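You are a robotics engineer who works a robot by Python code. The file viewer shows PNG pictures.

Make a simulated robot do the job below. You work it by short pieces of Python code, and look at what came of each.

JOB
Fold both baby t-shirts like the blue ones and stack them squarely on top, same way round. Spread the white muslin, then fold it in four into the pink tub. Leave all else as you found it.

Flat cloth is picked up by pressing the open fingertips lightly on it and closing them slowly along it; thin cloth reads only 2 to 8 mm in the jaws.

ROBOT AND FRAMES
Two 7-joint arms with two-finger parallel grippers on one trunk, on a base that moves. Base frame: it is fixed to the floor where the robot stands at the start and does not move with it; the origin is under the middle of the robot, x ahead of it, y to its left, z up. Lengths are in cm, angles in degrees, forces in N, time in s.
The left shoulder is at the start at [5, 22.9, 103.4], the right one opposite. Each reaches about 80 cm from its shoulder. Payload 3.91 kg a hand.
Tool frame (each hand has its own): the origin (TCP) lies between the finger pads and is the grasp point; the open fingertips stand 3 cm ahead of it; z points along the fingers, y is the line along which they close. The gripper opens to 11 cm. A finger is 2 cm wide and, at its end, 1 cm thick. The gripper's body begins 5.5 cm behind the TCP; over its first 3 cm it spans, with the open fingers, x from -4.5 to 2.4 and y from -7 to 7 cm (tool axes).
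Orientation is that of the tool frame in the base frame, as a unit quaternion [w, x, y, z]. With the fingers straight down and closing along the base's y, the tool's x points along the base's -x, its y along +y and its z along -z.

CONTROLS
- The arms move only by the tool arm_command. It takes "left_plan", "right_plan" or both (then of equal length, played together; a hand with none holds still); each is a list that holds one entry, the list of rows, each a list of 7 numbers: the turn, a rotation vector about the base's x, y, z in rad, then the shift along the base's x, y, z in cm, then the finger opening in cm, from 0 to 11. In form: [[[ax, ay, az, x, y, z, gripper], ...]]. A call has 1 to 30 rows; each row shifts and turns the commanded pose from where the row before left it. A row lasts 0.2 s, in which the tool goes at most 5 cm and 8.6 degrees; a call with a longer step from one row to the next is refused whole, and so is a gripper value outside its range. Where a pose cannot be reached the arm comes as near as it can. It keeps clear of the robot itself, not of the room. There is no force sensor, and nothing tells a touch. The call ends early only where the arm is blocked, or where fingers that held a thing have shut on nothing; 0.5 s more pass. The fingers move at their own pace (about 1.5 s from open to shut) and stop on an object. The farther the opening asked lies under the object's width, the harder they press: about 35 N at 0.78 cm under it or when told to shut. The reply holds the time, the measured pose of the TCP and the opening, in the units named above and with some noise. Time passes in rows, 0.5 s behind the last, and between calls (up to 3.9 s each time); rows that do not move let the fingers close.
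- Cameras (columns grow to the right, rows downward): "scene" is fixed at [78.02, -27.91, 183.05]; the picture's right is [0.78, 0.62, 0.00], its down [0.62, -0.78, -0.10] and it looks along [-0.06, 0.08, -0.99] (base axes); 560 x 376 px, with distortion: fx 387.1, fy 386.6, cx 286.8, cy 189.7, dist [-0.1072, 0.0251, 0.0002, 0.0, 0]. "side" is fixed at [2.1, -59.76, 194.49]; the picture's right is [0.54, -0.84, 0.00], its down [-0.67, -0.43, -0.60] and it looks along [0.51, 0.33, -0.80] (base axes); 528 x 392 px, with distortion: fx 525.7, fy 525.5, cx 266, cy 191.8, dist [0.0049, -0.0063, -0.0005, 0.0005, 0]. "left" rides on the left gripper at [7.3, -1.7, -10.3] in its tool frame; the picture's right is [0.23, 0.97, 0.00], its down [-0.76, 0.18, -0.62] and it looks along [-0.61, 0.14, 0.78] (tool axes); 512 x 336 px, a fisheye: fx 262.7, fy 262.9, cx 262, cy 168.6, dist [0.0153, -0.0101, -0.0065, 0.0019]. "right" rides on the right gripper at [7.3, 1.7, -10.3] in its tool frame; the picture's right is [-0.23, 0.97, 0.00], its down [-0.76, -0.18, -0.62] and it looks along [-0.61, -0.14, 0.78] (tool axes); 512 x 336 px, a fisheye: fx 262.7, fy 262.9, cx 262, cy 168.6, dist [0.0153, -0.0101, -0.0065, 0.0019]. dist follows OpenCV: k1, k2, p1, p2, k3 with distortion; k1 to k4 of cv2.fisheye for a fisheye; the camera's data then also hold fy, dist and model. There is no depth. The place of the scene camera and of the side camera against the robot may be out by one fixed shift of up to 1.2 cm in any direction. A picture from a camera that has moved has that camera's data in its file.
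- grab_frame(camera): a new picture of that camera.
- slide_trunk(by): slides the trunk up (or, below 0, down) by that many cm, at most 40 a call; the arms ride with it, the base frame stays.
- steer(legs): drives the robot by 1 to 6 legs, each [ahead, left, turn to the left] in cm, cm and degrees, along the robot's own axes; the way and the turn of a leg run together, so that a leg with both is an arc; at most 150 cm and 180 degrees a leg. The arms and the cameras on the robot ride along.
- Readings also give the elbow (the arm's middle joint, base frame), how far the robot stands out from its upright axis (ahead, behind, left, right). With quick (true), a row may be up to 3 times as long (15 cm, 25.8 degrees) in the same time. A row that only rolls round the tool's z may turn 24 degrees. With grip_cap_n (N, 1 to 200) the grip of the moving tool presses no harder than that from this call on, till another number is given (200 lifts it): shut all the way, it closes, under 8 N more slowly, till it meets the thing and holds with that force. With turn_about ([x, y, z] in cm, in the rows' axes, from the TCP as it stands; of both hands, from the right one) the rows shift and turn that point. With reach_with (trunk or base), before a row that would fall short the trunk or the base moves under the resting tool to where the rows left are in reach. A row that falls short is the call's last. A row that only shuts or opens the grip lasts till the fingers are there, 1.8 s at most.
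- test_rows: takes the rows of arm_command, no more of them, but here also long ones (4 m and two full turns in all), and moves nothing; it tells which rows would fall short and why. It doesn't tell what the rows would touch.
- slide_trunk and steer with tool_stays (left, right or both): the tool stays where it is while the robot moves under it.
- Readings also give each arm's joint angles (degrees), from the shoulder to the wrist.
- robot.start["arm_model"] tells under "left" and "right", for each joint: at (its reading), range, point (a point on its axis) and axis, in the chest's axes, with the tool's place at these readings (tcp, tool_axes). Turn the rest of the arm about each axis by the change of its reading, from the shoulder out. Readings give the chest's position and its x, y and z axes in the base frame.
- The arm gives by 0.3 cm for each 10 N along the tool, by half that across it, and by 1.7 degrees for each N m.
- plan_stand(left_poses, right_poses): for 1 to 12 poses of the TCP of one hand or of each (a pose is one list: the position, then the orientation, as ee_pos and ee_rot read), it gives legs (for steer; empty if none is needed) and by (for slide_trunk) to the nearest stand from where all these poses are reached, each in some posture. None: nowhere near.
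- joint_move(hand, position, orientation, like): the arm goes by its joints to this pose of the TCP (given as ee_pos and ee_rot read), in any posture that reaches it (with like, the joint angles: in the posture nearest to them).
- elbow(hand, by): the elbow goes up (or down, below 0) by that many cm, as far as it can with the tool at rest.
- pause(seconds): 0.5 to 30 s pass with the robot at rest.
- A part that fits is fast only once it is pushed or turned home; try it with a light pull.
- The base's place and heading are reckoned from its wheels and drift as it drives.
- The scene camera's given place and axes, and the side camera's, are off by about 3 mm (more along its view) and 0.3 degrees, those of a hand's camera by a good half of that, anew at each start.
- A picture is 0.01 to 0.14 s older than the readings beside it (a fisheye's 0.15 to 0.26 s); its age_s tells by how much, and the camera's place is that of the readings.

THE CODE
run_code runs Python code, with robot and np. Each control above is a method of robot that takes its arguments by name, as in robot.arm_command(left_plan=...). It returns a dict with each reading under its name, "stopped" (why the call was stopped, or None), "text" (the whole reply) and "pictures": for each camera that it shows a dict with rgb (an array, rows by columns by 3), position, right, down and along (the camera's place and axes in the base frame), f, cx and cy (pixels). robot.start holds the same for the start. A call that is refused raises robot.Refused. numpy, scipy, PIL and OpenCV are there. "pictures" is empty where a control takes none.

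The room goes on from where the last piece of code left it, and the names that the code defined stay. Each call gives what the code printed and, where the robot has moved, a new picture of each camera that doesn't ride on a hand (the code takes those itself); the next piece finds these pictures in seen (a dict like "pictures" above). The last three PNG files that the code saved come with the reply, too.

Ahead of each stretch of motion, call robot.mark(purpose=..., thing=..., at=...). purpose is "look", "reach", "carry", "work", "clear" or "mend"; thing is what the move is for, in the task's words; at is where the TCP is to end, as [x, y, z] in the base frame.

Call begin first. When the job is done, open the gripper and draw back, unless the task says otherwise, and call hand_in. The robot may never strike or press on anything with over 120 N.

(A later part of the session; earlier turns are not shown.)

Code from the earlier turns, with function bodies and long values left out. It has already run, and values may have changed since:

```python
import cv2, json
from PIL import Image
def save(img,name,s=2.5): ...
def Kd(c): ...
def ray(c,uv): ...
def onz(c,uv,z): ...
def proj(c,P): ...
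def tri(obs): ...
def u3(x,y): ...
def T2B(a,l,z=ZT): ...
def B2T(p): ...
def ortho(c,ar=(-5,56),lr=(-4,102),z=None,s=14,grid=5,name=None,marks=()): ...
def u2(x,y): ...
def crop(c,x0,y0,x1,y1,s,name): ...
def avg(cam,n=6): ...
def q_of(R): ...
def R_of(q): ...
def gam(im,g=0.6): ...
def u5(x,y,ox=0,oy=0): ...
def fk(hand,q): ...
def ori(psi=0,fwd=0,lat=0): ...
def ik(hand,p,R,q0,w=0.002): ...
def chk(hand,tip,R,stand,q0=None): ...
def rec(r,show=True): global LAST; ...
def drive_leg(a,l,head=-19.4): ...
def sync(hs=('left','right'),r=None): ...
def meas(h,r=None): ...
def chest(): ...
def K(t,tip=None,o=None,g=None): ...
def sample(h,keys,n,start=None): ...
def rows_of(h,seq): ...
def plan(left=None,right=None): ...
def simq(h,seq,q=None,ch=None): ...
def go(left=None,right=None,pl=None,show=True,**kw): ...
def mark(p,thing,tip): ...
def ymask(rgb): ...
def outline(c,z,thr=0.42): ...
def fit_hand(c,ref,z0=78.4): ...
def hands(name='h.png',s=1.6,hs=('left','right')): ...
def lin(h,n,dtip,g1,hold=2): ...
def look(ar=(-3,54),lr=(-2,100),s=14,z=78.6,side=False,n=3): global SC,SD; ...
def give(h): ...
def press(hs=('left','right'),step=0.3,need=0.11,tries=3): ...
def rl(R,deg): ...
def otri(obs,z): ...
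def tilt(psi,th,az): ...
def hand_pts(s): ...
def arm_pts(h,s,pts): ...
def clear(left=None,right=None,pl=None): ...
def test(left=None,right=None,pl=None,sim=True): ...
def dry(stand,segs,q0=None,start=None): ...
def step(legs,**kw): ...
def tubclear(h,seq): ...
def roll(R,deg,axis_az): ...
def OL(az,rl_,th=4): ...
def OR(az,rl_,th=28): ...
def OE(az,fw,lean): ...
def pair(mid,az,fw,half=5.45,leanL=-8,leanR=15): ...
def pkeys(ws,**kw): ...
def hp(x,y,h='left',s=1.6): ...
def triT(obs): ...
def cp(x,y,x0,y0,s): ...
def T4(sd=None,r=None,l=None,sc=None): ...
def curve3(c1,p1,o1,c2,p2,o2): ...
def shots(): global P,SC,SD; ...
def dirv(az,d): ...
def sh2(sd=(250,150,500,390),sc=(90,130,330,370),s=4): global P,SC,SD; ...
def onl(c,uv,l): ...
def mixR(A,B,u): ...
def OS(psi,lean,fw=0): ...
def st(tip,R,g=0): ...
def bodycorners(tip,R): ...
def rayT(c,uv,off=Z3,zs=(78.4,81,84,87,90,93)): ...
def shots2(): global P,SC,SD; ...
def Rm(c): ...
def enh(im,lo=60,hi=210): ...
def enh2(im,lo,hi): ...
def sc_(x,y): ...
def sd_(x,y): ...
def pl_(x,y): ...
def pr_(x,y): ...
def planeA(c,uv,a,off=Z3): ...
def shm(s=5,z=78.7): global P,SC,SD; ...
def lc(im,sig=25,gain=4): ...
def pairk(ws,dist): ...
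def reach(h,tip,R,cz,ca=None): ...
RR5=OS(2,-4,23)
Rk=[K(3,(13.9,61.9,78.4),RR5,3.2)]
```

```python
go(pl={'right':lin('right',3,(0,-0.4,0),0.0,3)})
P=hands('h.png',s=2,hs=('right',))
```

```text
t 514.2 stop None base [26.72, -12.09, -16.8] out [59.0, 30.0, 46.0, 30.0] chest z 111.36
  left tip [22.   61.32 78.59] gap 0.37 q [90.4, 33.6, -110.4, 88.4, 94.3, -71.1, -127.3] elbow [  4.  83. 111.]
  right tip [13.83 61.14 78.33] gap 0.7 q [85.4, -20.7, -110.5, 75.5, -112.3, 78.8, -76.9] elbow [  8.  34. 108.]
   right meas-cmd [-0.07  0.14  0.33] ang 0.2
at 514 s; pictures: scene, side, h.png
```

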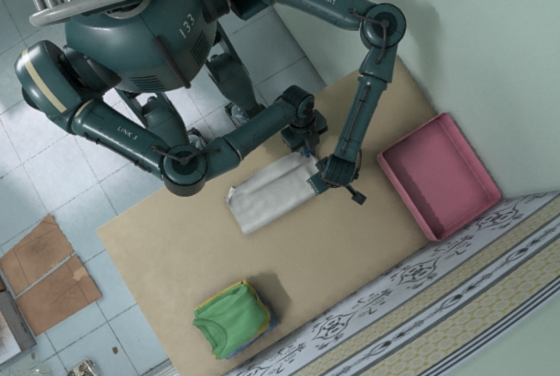

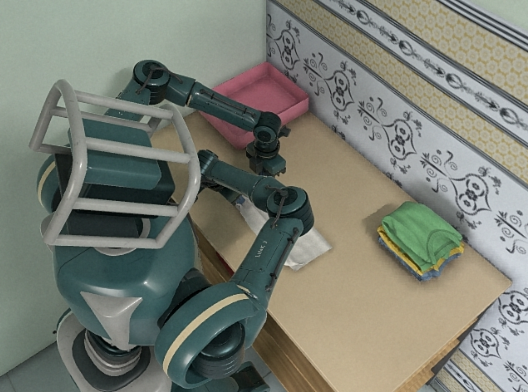

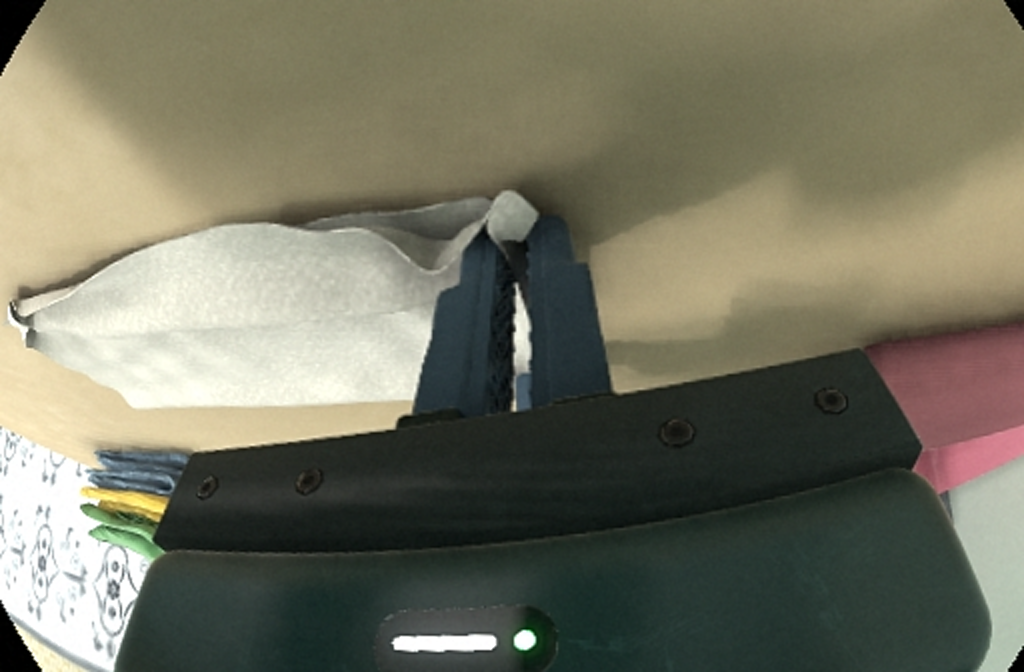

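```python
mark('work','white muslin',(22.3,59.5,82.5))
Lk=[K(5,(22.3,59.5,82.5),OS(-178,2,-3),0)]
Rk=[K(5,(13.7,59.1,83),OS(2,4,26),0)]
test(Lk,Rk)
go(Lk,Rk)
shm()
```

```text
left rows 5 max step 1.08 max turn 0.6
  ik err 0.0 end q [  95.   30. -109.   89.   96.  -77. -124.] elbow l range 81 82 end elbow [  5.  81. 113.]
right rows 5 max step 1.35 max turn 1.7
  ik err 0.0 end q [  91.  -11. -107.   92. -116.   78.  -68.] elbow l range 29 33 end elbow [ 10.  29. 111.]
every row is in reach
clear: arms 3.9 (row 0), left wall 9.7, back wall 18.6, lowest body z 85.7
t 515.7 stop None base [26.72, -12.09, -16.8] out [60.0, 30.0, 44.0, 30.0] chest z 111.35
  left tip [22.21 59.49 82.42] gap 0.37 q [94.1, 30.5, -108.6, 88.9, 95.8, -77.0, -123.9] elbow [  5.  81. 113.]
  right tip [13.67 59.13 83.04] gap 0.21 q [91.4, -11.1, -106.7, 92.5, -116.4, 77.3, -67.8] elbow [ 10.  29. 111.]
   left meas-cmd [-0.09 -0.01 -0.08] ang 0.3
   right meas-cmd [-0.03  0.03  0.04] ang 0.4
at 516 s; pictures: scene, side, h.png, b.png, c.png
```

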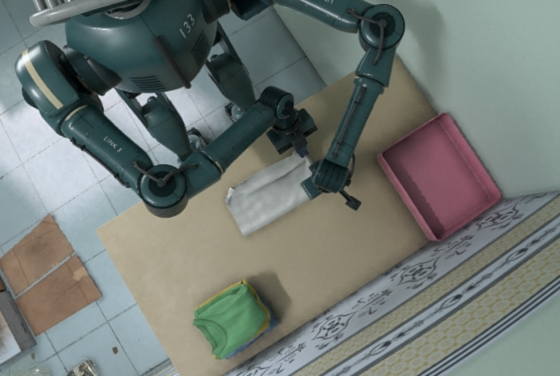

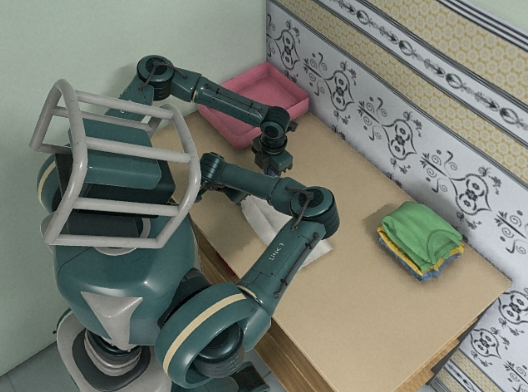

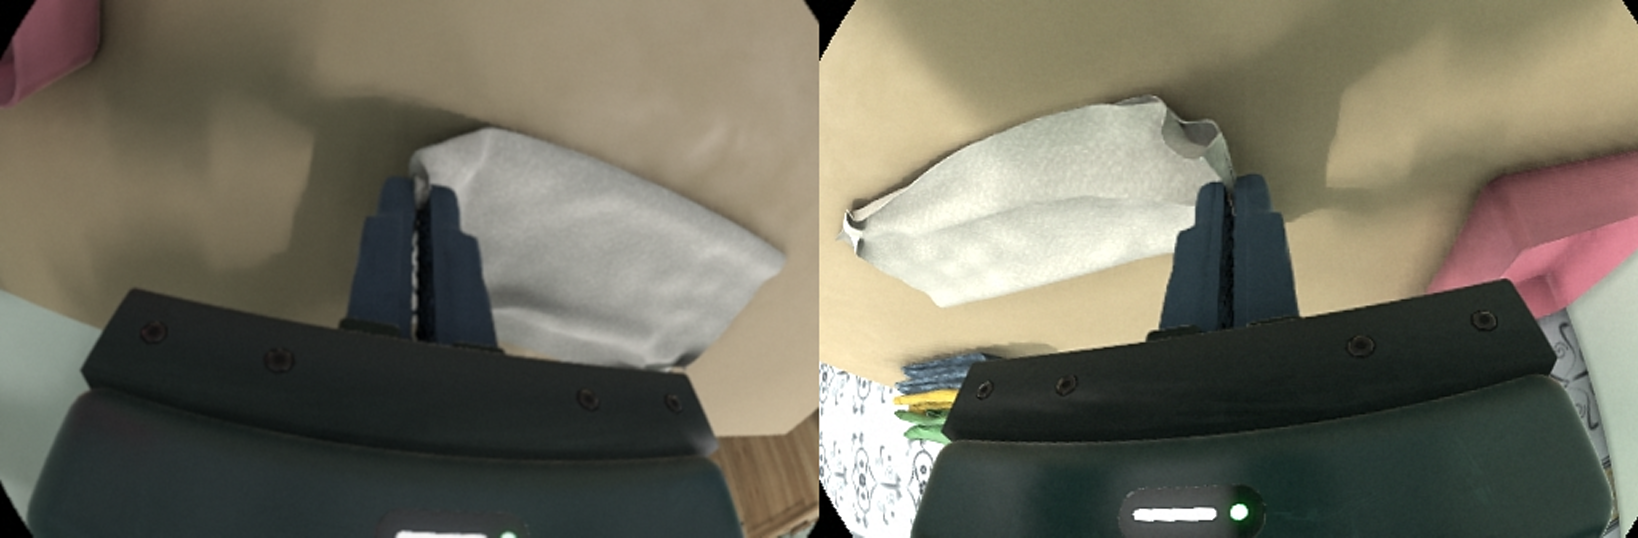

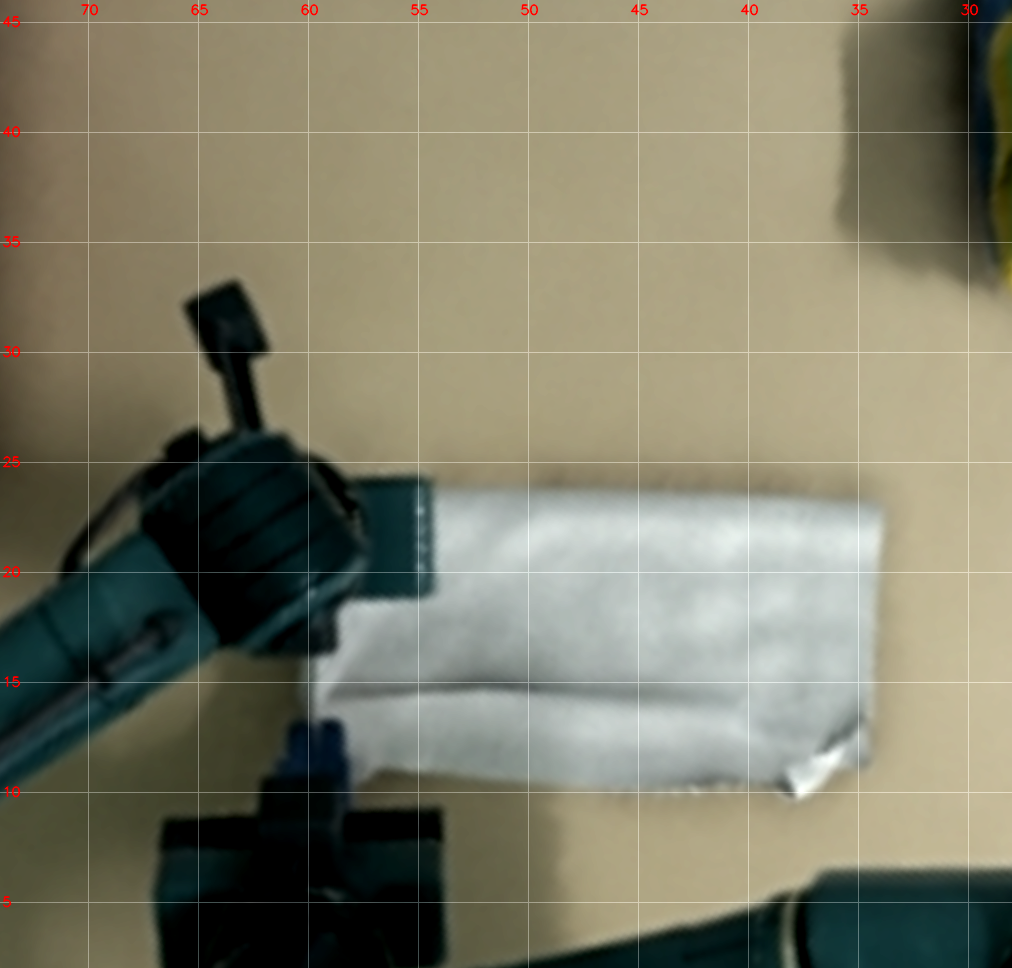

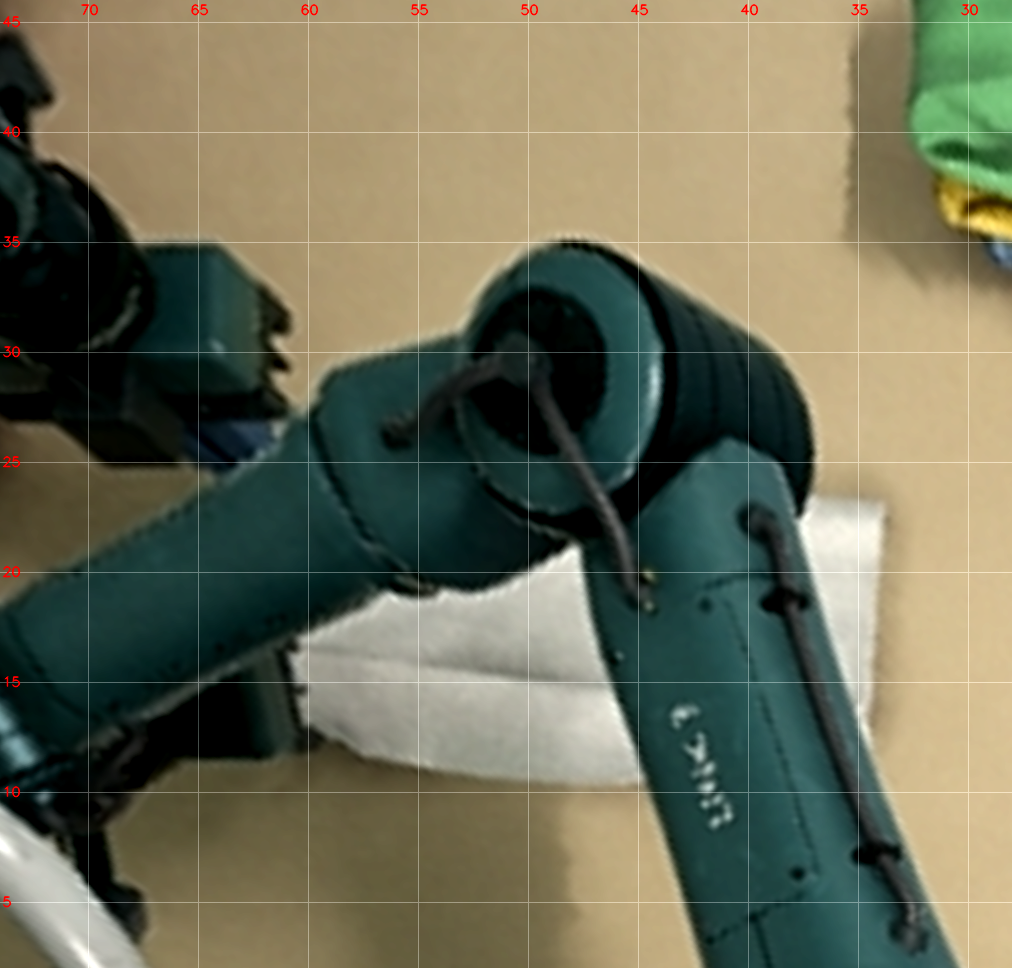

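```python
cr=avg('right',5); cl=avg('left',5)
im1=cv2.resize(cr['rgb'][40:170,170:310],None,fx=6,fy=6,interpolation=cv2.INTER_CUBIC)
im2=cv2.resize(cl['rgb'][50:180,220:360],None,fx=6,fy=6,interpolation=cv2.INTER_CUBIC)
Image.fromarray(np.hstack([gam(im2,0.7) if True else im2,gam(im1,0.8)])).save('a.png')
```

```text
at 516 s; pictures: a.png
```

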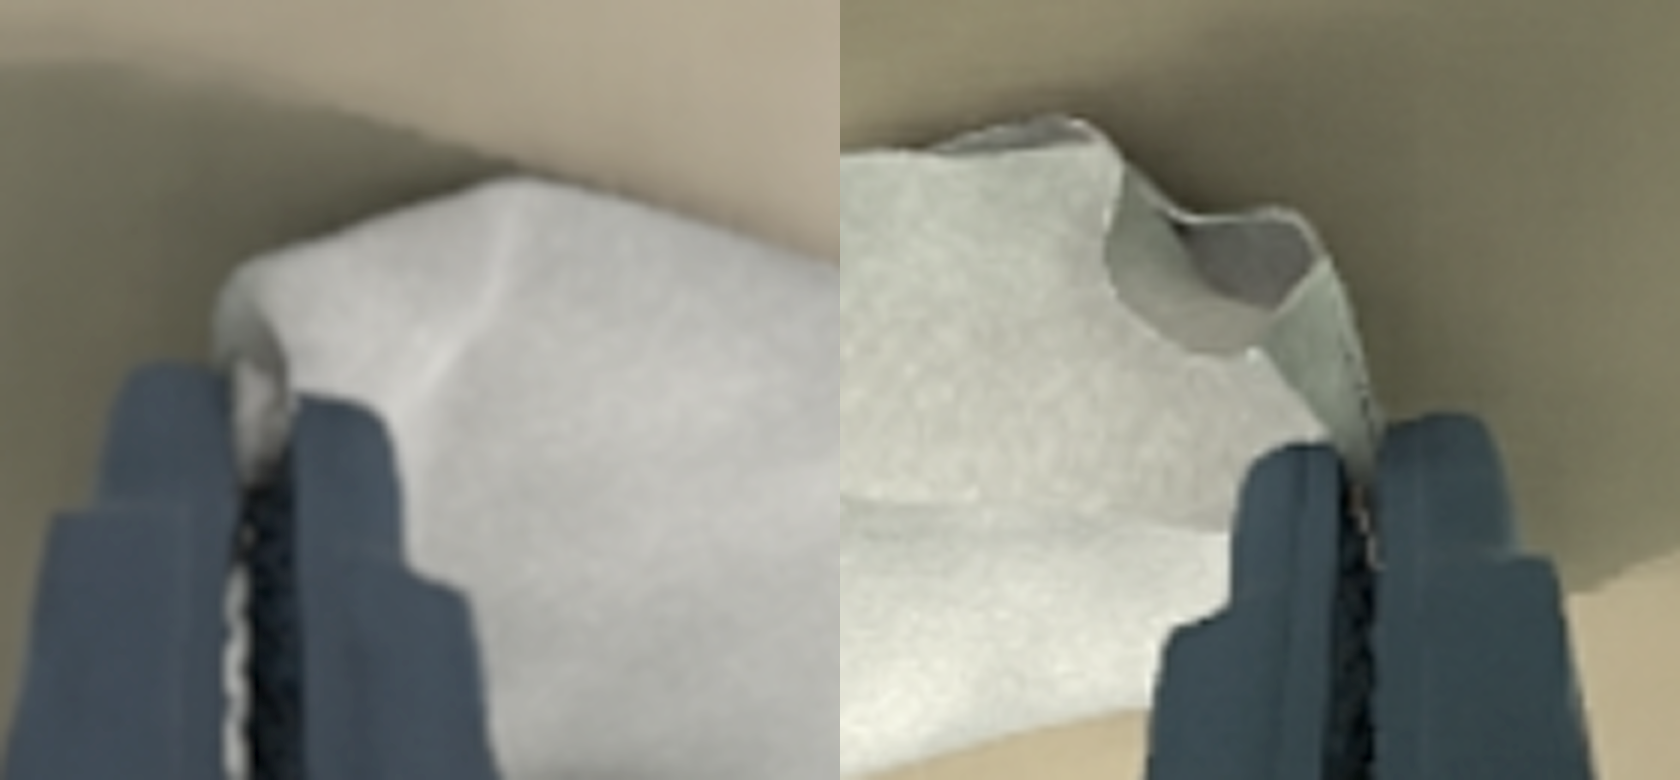

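```python
mark('work','white muslin',(22.0,40.5,84.0))
Lk=[K(7,(22.2,50.5,88.5),OS(-179,12,-1),0),K(14,(22.0,41,84.0),OS(-180,19,1),0)]
Rk=[K(7,(13.5,50.1,89.0),OS(1,14,28),0),K(14,(13.3,40.7,84.5),OS(0,23,29),0)]
test(Lk,Rk)
```

```text
left rows 14 max step 2.01 max turn 1.5
  ik err 0.0 end q [  94.  -10. -111.   62.   96.  -91. -112.] elbow l range 60 80 end elbow [  9.  60. 113.]
right rows 14 max step 2.0 max turn 1.5
  ik err 0.0 end q [  90.   36. -111.  134. -143.   65.  -57.] elbow l range 5 28 end elbow [  7.   5. 111.]
every row is in reach
clear: arms 4.6 (row 13), left wall 12.0, back wall 18.7, lowest body z 88.4
at 516 s; pictures: scene, side
```

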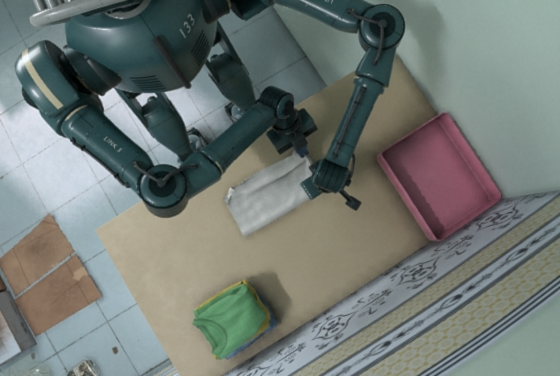

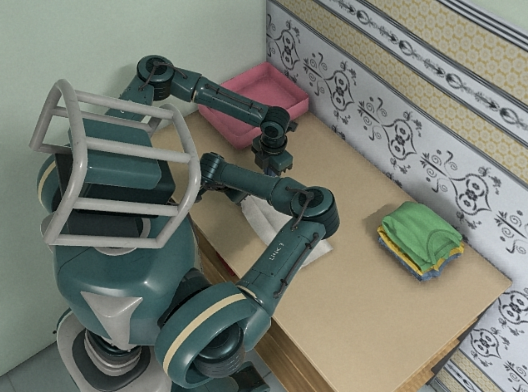

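```python
go(Lk,Rk)
shm()
```

```text
t 519.0 stop None base [26.72, -12.1, -16.8] out [57.0, 30.0, 30.0, 46.0] chest z 111.4
  left tip [21.89 41.03 83.92] gap 0.36 q [93.9, -10.2, -110.1, 62.6, 95.6, -90.7, -111.8] elbow [  9.  60. 113.]
  right tip [13.22 40.74 84.45] gap 0.21 q [89.7, 35.4, -111.5, 134.2, -143.2, 65.4, -56.8] elbow [  7.   5. 111.]
   left meas-cmd [-0.11  0.03 -0.08] ang 0.3
   right meas-cmd [-0.08  0.04 -0.05] ang 0.3
at 519 s; pictures: scene, side, h.png, b.png, c.png
```

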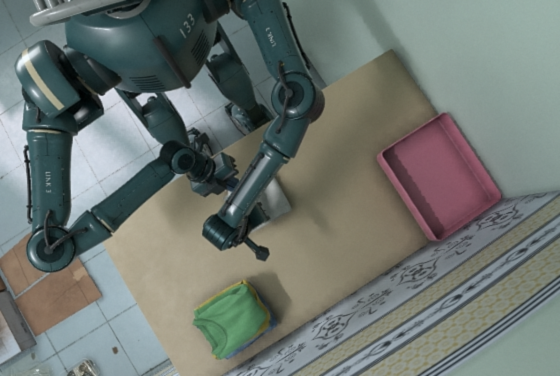

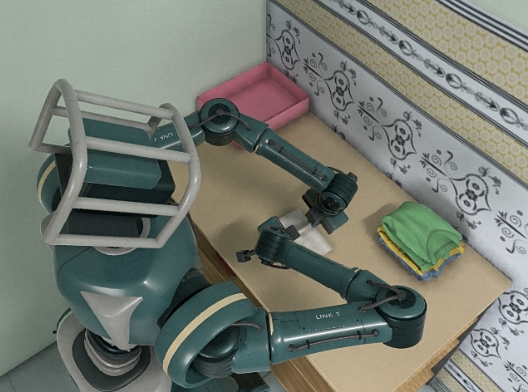

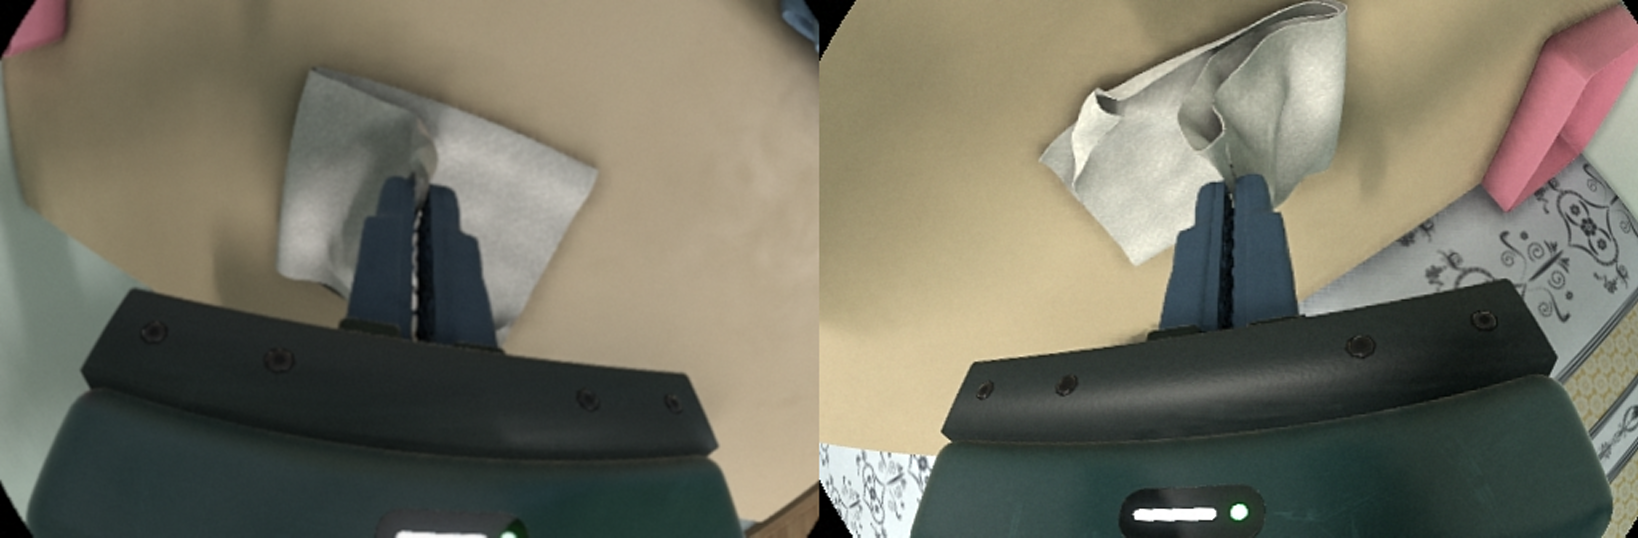

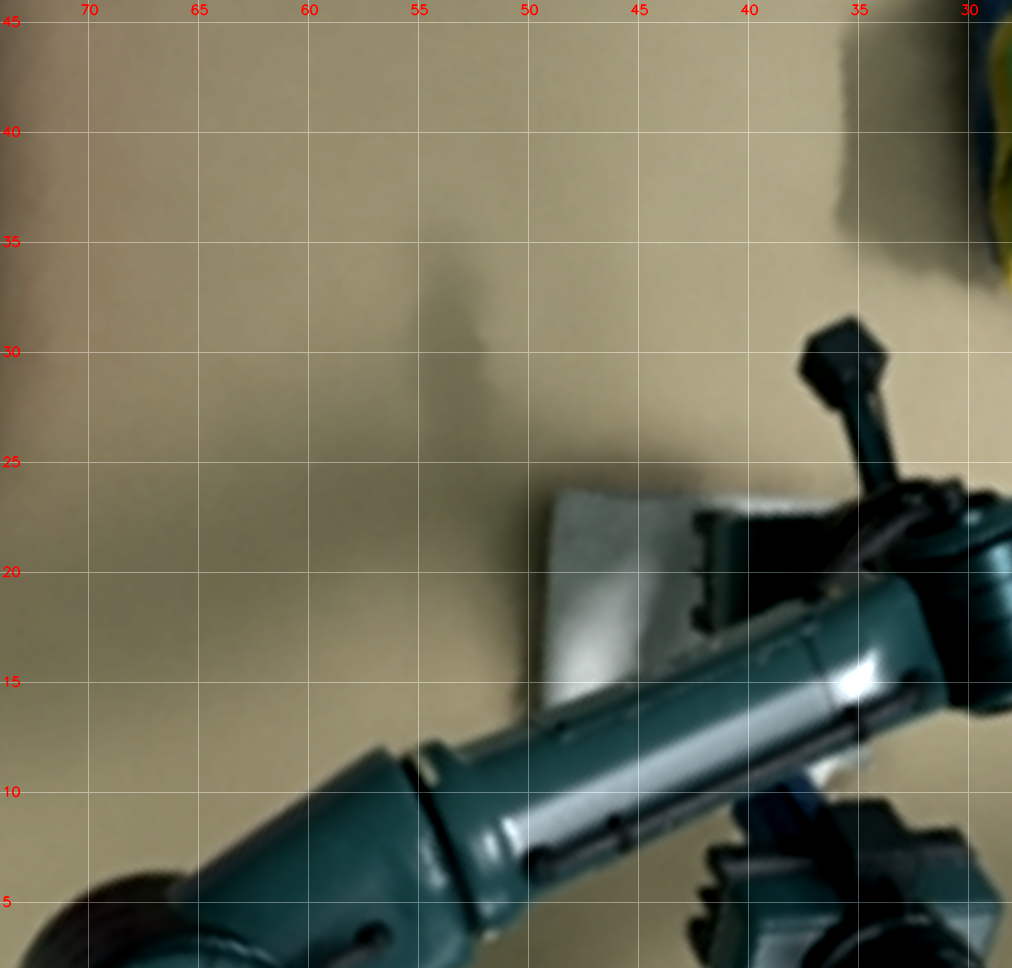

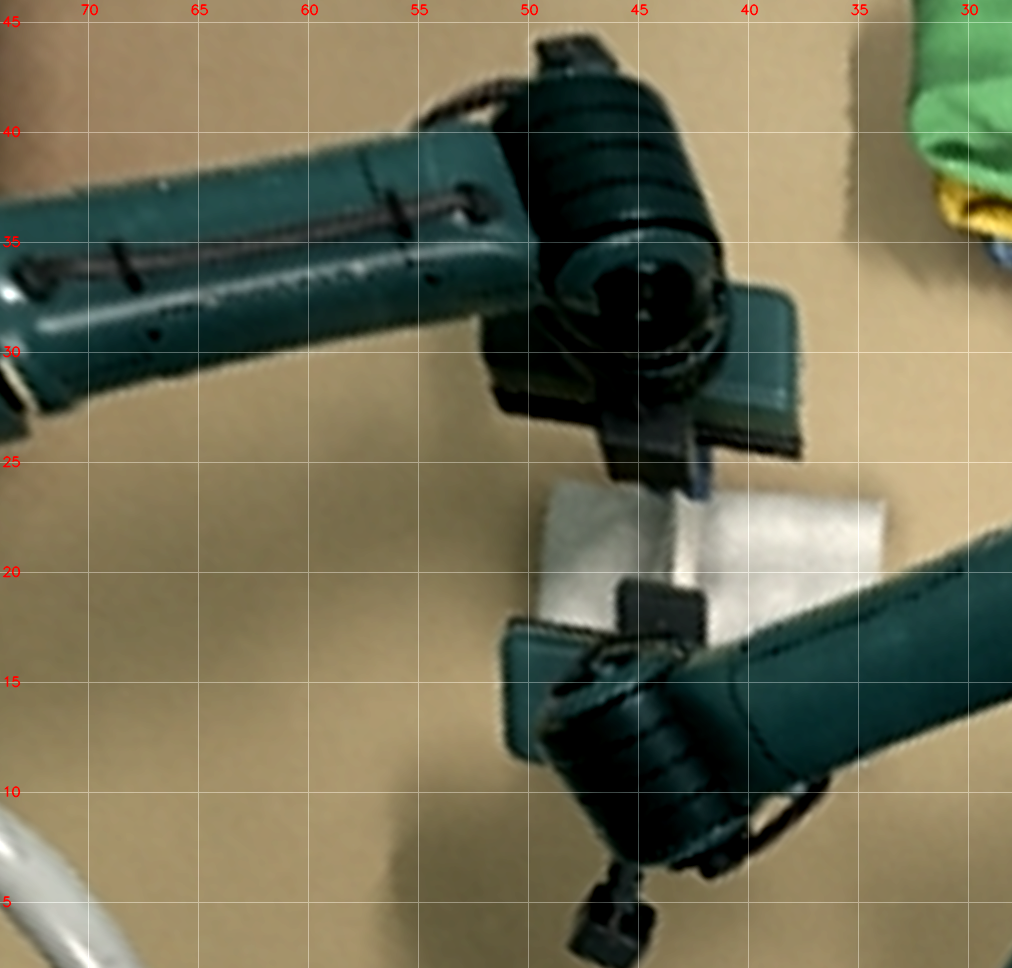

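```python
for nm,c,uv,z in [('L far right',P['left'],(597/1.6,171/1.6),78.0),('L fold far',P['left'],(312/1.6,68/1.6),78.1),('L fold near',P['left'],(279/1.6,272/1.6),78.6),
   ('R near right',P['right'],((1040-819)/1.6,160/1.6),77.9),('R far right',P['right'],((1137-819)/1.6,265/1.6),78.1),('R fold near',P['right'],((1346-819)/1.6,8/1.6),78.6)]:
    print(nm,B2T(onz(c,uv,z)[0]).round(1))
```

```text
L far right [23.5 34.5 78. ]
L fold far [24.  49.4 78.1]
L fold near [10.4 50.2 78.6]
R near right [12.1 34.6 77.9]
R far right [23.4 34.2 78.1]
R fold near [12.4 50.1 78.6]
at 519 s; pictures: none, as the robot has not moved
```

```python
mark('work','white muslin',(21.8,37.2,80.0))
Lk=[K(7,(21.8,37.2,80.0),OS(-180,24,2),0)]
Rk=[K(7,(13.3,37.2,80.5),OS(0,27,30),0)]
test(Lk,Rk)
go(Lk,Rk)
shm()
```

```text
left rows 7 max step 1.02 max turn 0.7
  ik err 0.0 end q [  82.  -22. -105.   44.   81.  -97. -116.] elbow l range 54 59 end elbow [  7.  54. 107.]
right rows 7 max step 0.97 max turn 0.6
  ik err 0.0 end q [  83.   45. -116.  134. -158.   57.  -57.] elbow l range 0 4 end elbow [  4.   0. 108.]
every row is in reach
clear: arms 4.4 (row 6), left wall 29.8, back wall 19.9, lowest body z 83.7
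t 521.1 stop None base [26.72, -12.09, -16.8] out [56.0, 30.0, 30.0, 50.0] chest z 111.45
  left tip [21.67 37.21 79.95] gap 0.37 q [87.2, -23.4, -115.6, 44.9, 94.1, -91.7, -114.9] elbow [  7.  53. 109.]
  right tip [13.29 37.16 80.48] gap 0.21 q [82.6, 45.4, -116.2, 134.3, -157.2, 56.7, -57.2] elbow [  4.   0. 108.]
   left meas-cmd [-0.13  0.01 -0.05] ang 0.3
   right meas-cmd [-0.01 -0.04 -0.02] ang 0.3
at 521 s; pictures: scene, side, h.png, b.png, c.png
```

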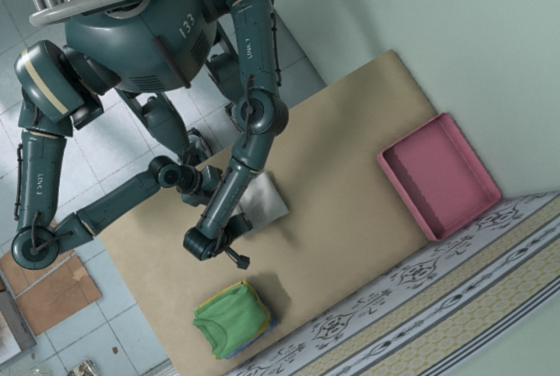

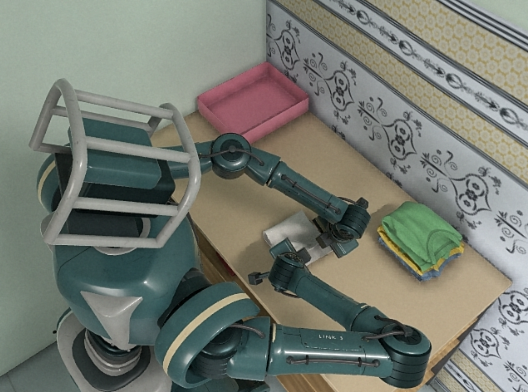

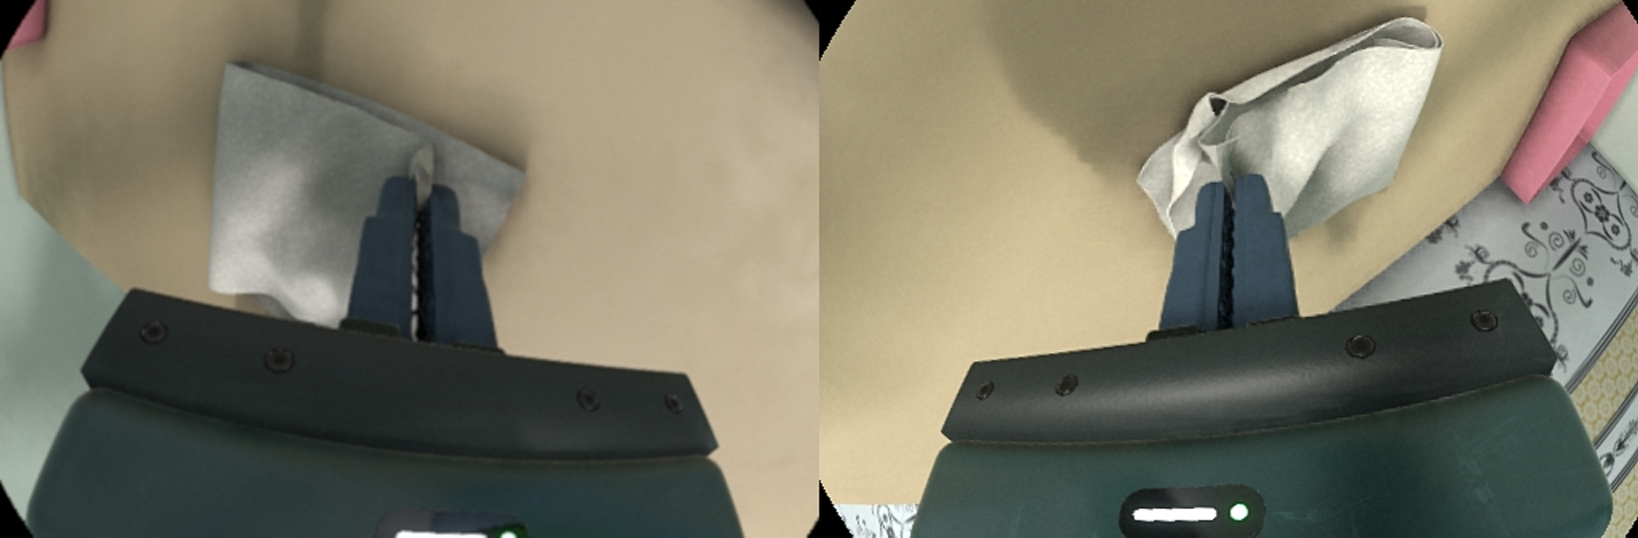

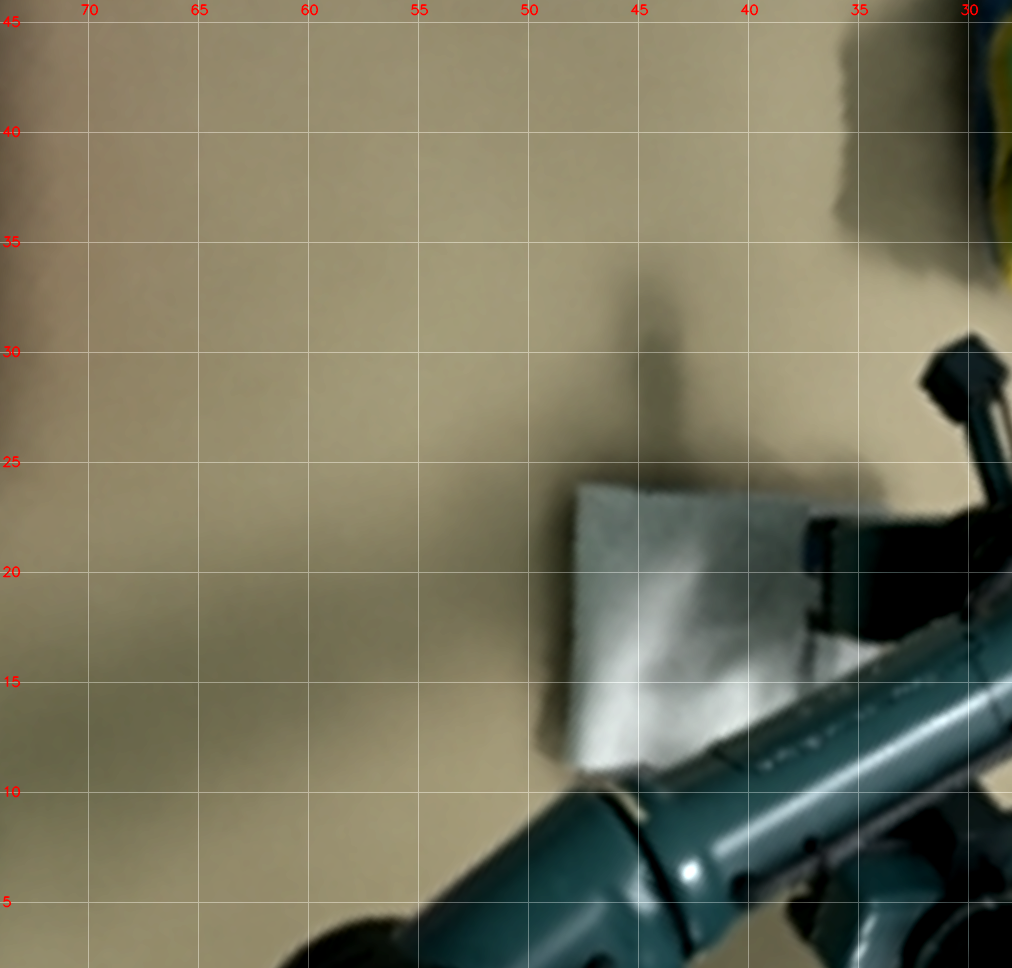

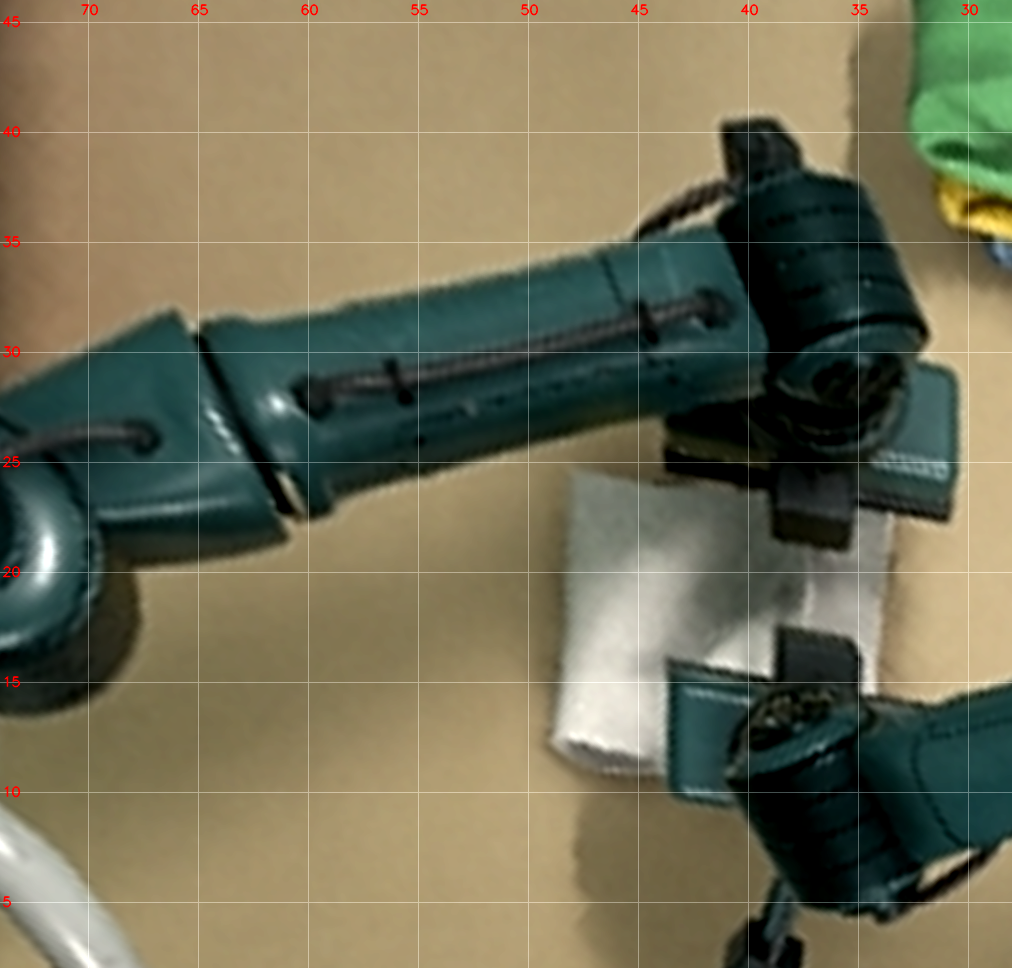

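```python
mark('clear','white muslin',(21.8,36.6,80.3))
go(pl={h:lin(h,4,(0,-0.6,0.3),3.0,1) for h in ('left','right')})
P=hands('h.png')
```

```text
t 522.4 stop None base [26.72, -12.09, -16.8] out [56.0, 30.0, 30.0, 51.0] chest z 111.34
  left tip [21.72 36.65 80.27] gap 3.04 q [82.7, -23.4, -105.8, 42.4, 83.0, -97.1, -116.3] elbow [  6.  53. 107.]
  right tip [13.28 36.61 80.81] gap 3.05 q [83.3, 47.0, -116.3, 135.2, -157.1, 56.0, -57.8] elbow [  4.  -0. 108.]
   left meas-cmd [-0.08  0.05 -0.03] ang 0.5
   right meas-cmd [-0.02  0.01  0.01] ang 0.1
at 522 s; pictures: scene, side, h.png
```

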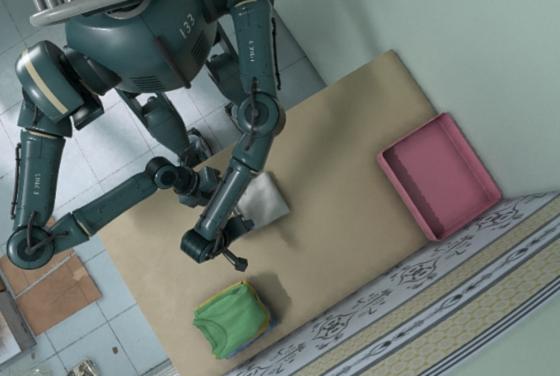

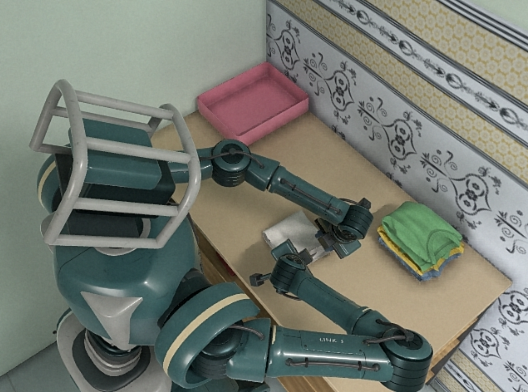

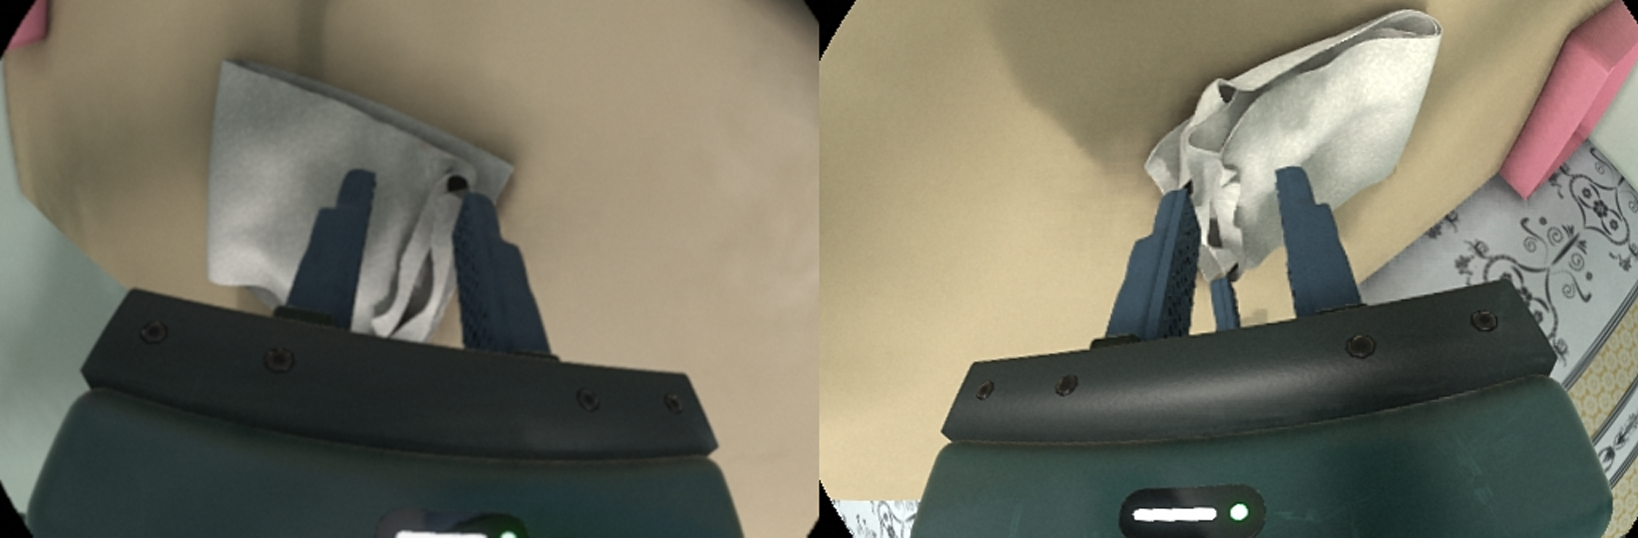

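```python
mark('clear','white muslin',(21.8,34.8,83.0))
Lk=[K(3,(21.8,35.3,80.9),OS(-180,24,2),3.2),K(6,(21.8,34.8,83.2),OS(-180,20,2),3.2)]
Rk=[K(3,(13.3,35.0,81.4),OS(0,27,30),3.2),K(6,(13.0,34.0,83.7),OS(0,25,30),3.2)]
test(Lk,Rk)
```

```text
left rows 6 max step 1.02 max turn 1.3
  ik err 0.9 end q [  80.  -22.  -90.   45.   70. -103. -117.] elbow l range 54 54 end elbow [  6.  54. 106.]
right rows 6 max step 1.04 max turn 0.7
  ik err 0.0 end q [  90.   53. -117.  140. -150.   56.  -63.] elbow l range -3 -1 end elbow [  2.  -3. 110.]
left hand would fall short: row 2 (row 2: joint 2 at its end (1 is at the shoulder); short by 0.4 cm and 0.0 degrees; another posture of the arm reaches the last pose; with reach_with the robot looks for a place from which the rows are in reach)
clear: arms 3.7 (row 0), left wall 32.0, back wall 20.3, lowest body z 84.1
at 522 s; pictures: scene, side
```

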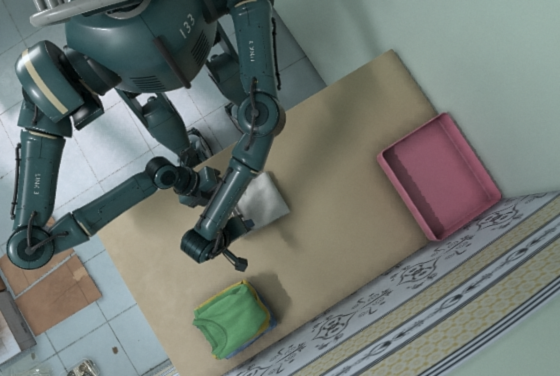

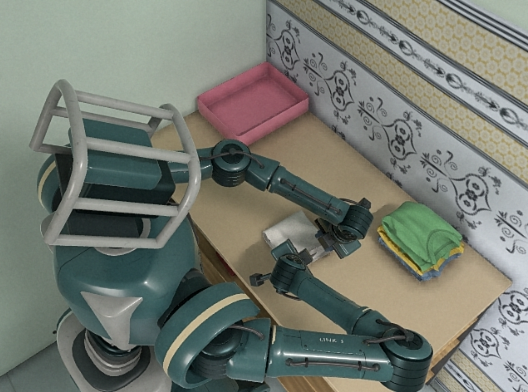

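```python
Lk=[K(3,(21.8,35.3,80.8),OS(-180,17,2),3.2),K(6,(21.6,34.8,83.2),OS(-180,10,2),3.2)]
test(Lk,Rk)
```

```text
left rows 6 max step 1.09 max turn 2.3
  ik err 0.0 end q [  83.  -13.  -93.   58.   80.  -94. -111.] elbow l range 54 58 end elbow [  8.  58. 108.]
right rows 6 max step 1.04 max turn 0.7
  ik err 0.0 end q [  90.   53. -117.  140. -150.   56.  -63.] elbow l range -3 -1 end elbow [  2.  -3. 110.]
every row is in reach
clear: arms 4.4 (row 3), left wall 30.2, back wall 20.3, lowest body z 84.1
at 522 s; pictures: scene, side
```

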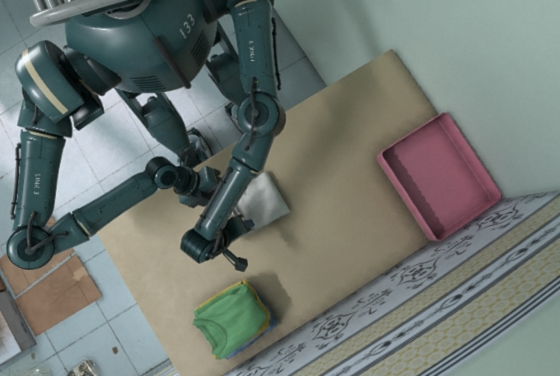

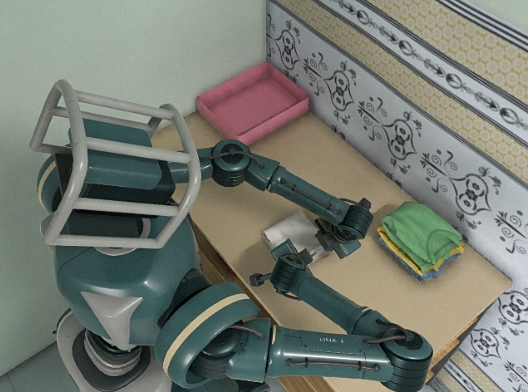

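```python
go(Lk,Rk)
shm()
```

```text
t 524.7 stop None base [26.72, -12.1, -16.8] out [56.0, 30.0, 30.0, 53.0] chest z 111.34
  left tip [21.54 34.84 83.1 ] gap 3.04 q [85.7, -13.6, -97.7, 57.4, 84.8, -91.0, -111.2] elbow [  8.  58. 109.]
  right tip [13.09 34.03 83.83] gap 3.05 q [89.6, 53.1, -116.4, 139.8, -149.7, 56.1, -63.4] elbow [  2.  -3. 110.]
   left meas-cmd [-0.06  0.04 -0.1 ] ang 0.3
   right meas-cmd [0.09 0.03 0.13] ang 0.4
at 525 s; pictures: scene, side, h.png, b.png, c.png
```

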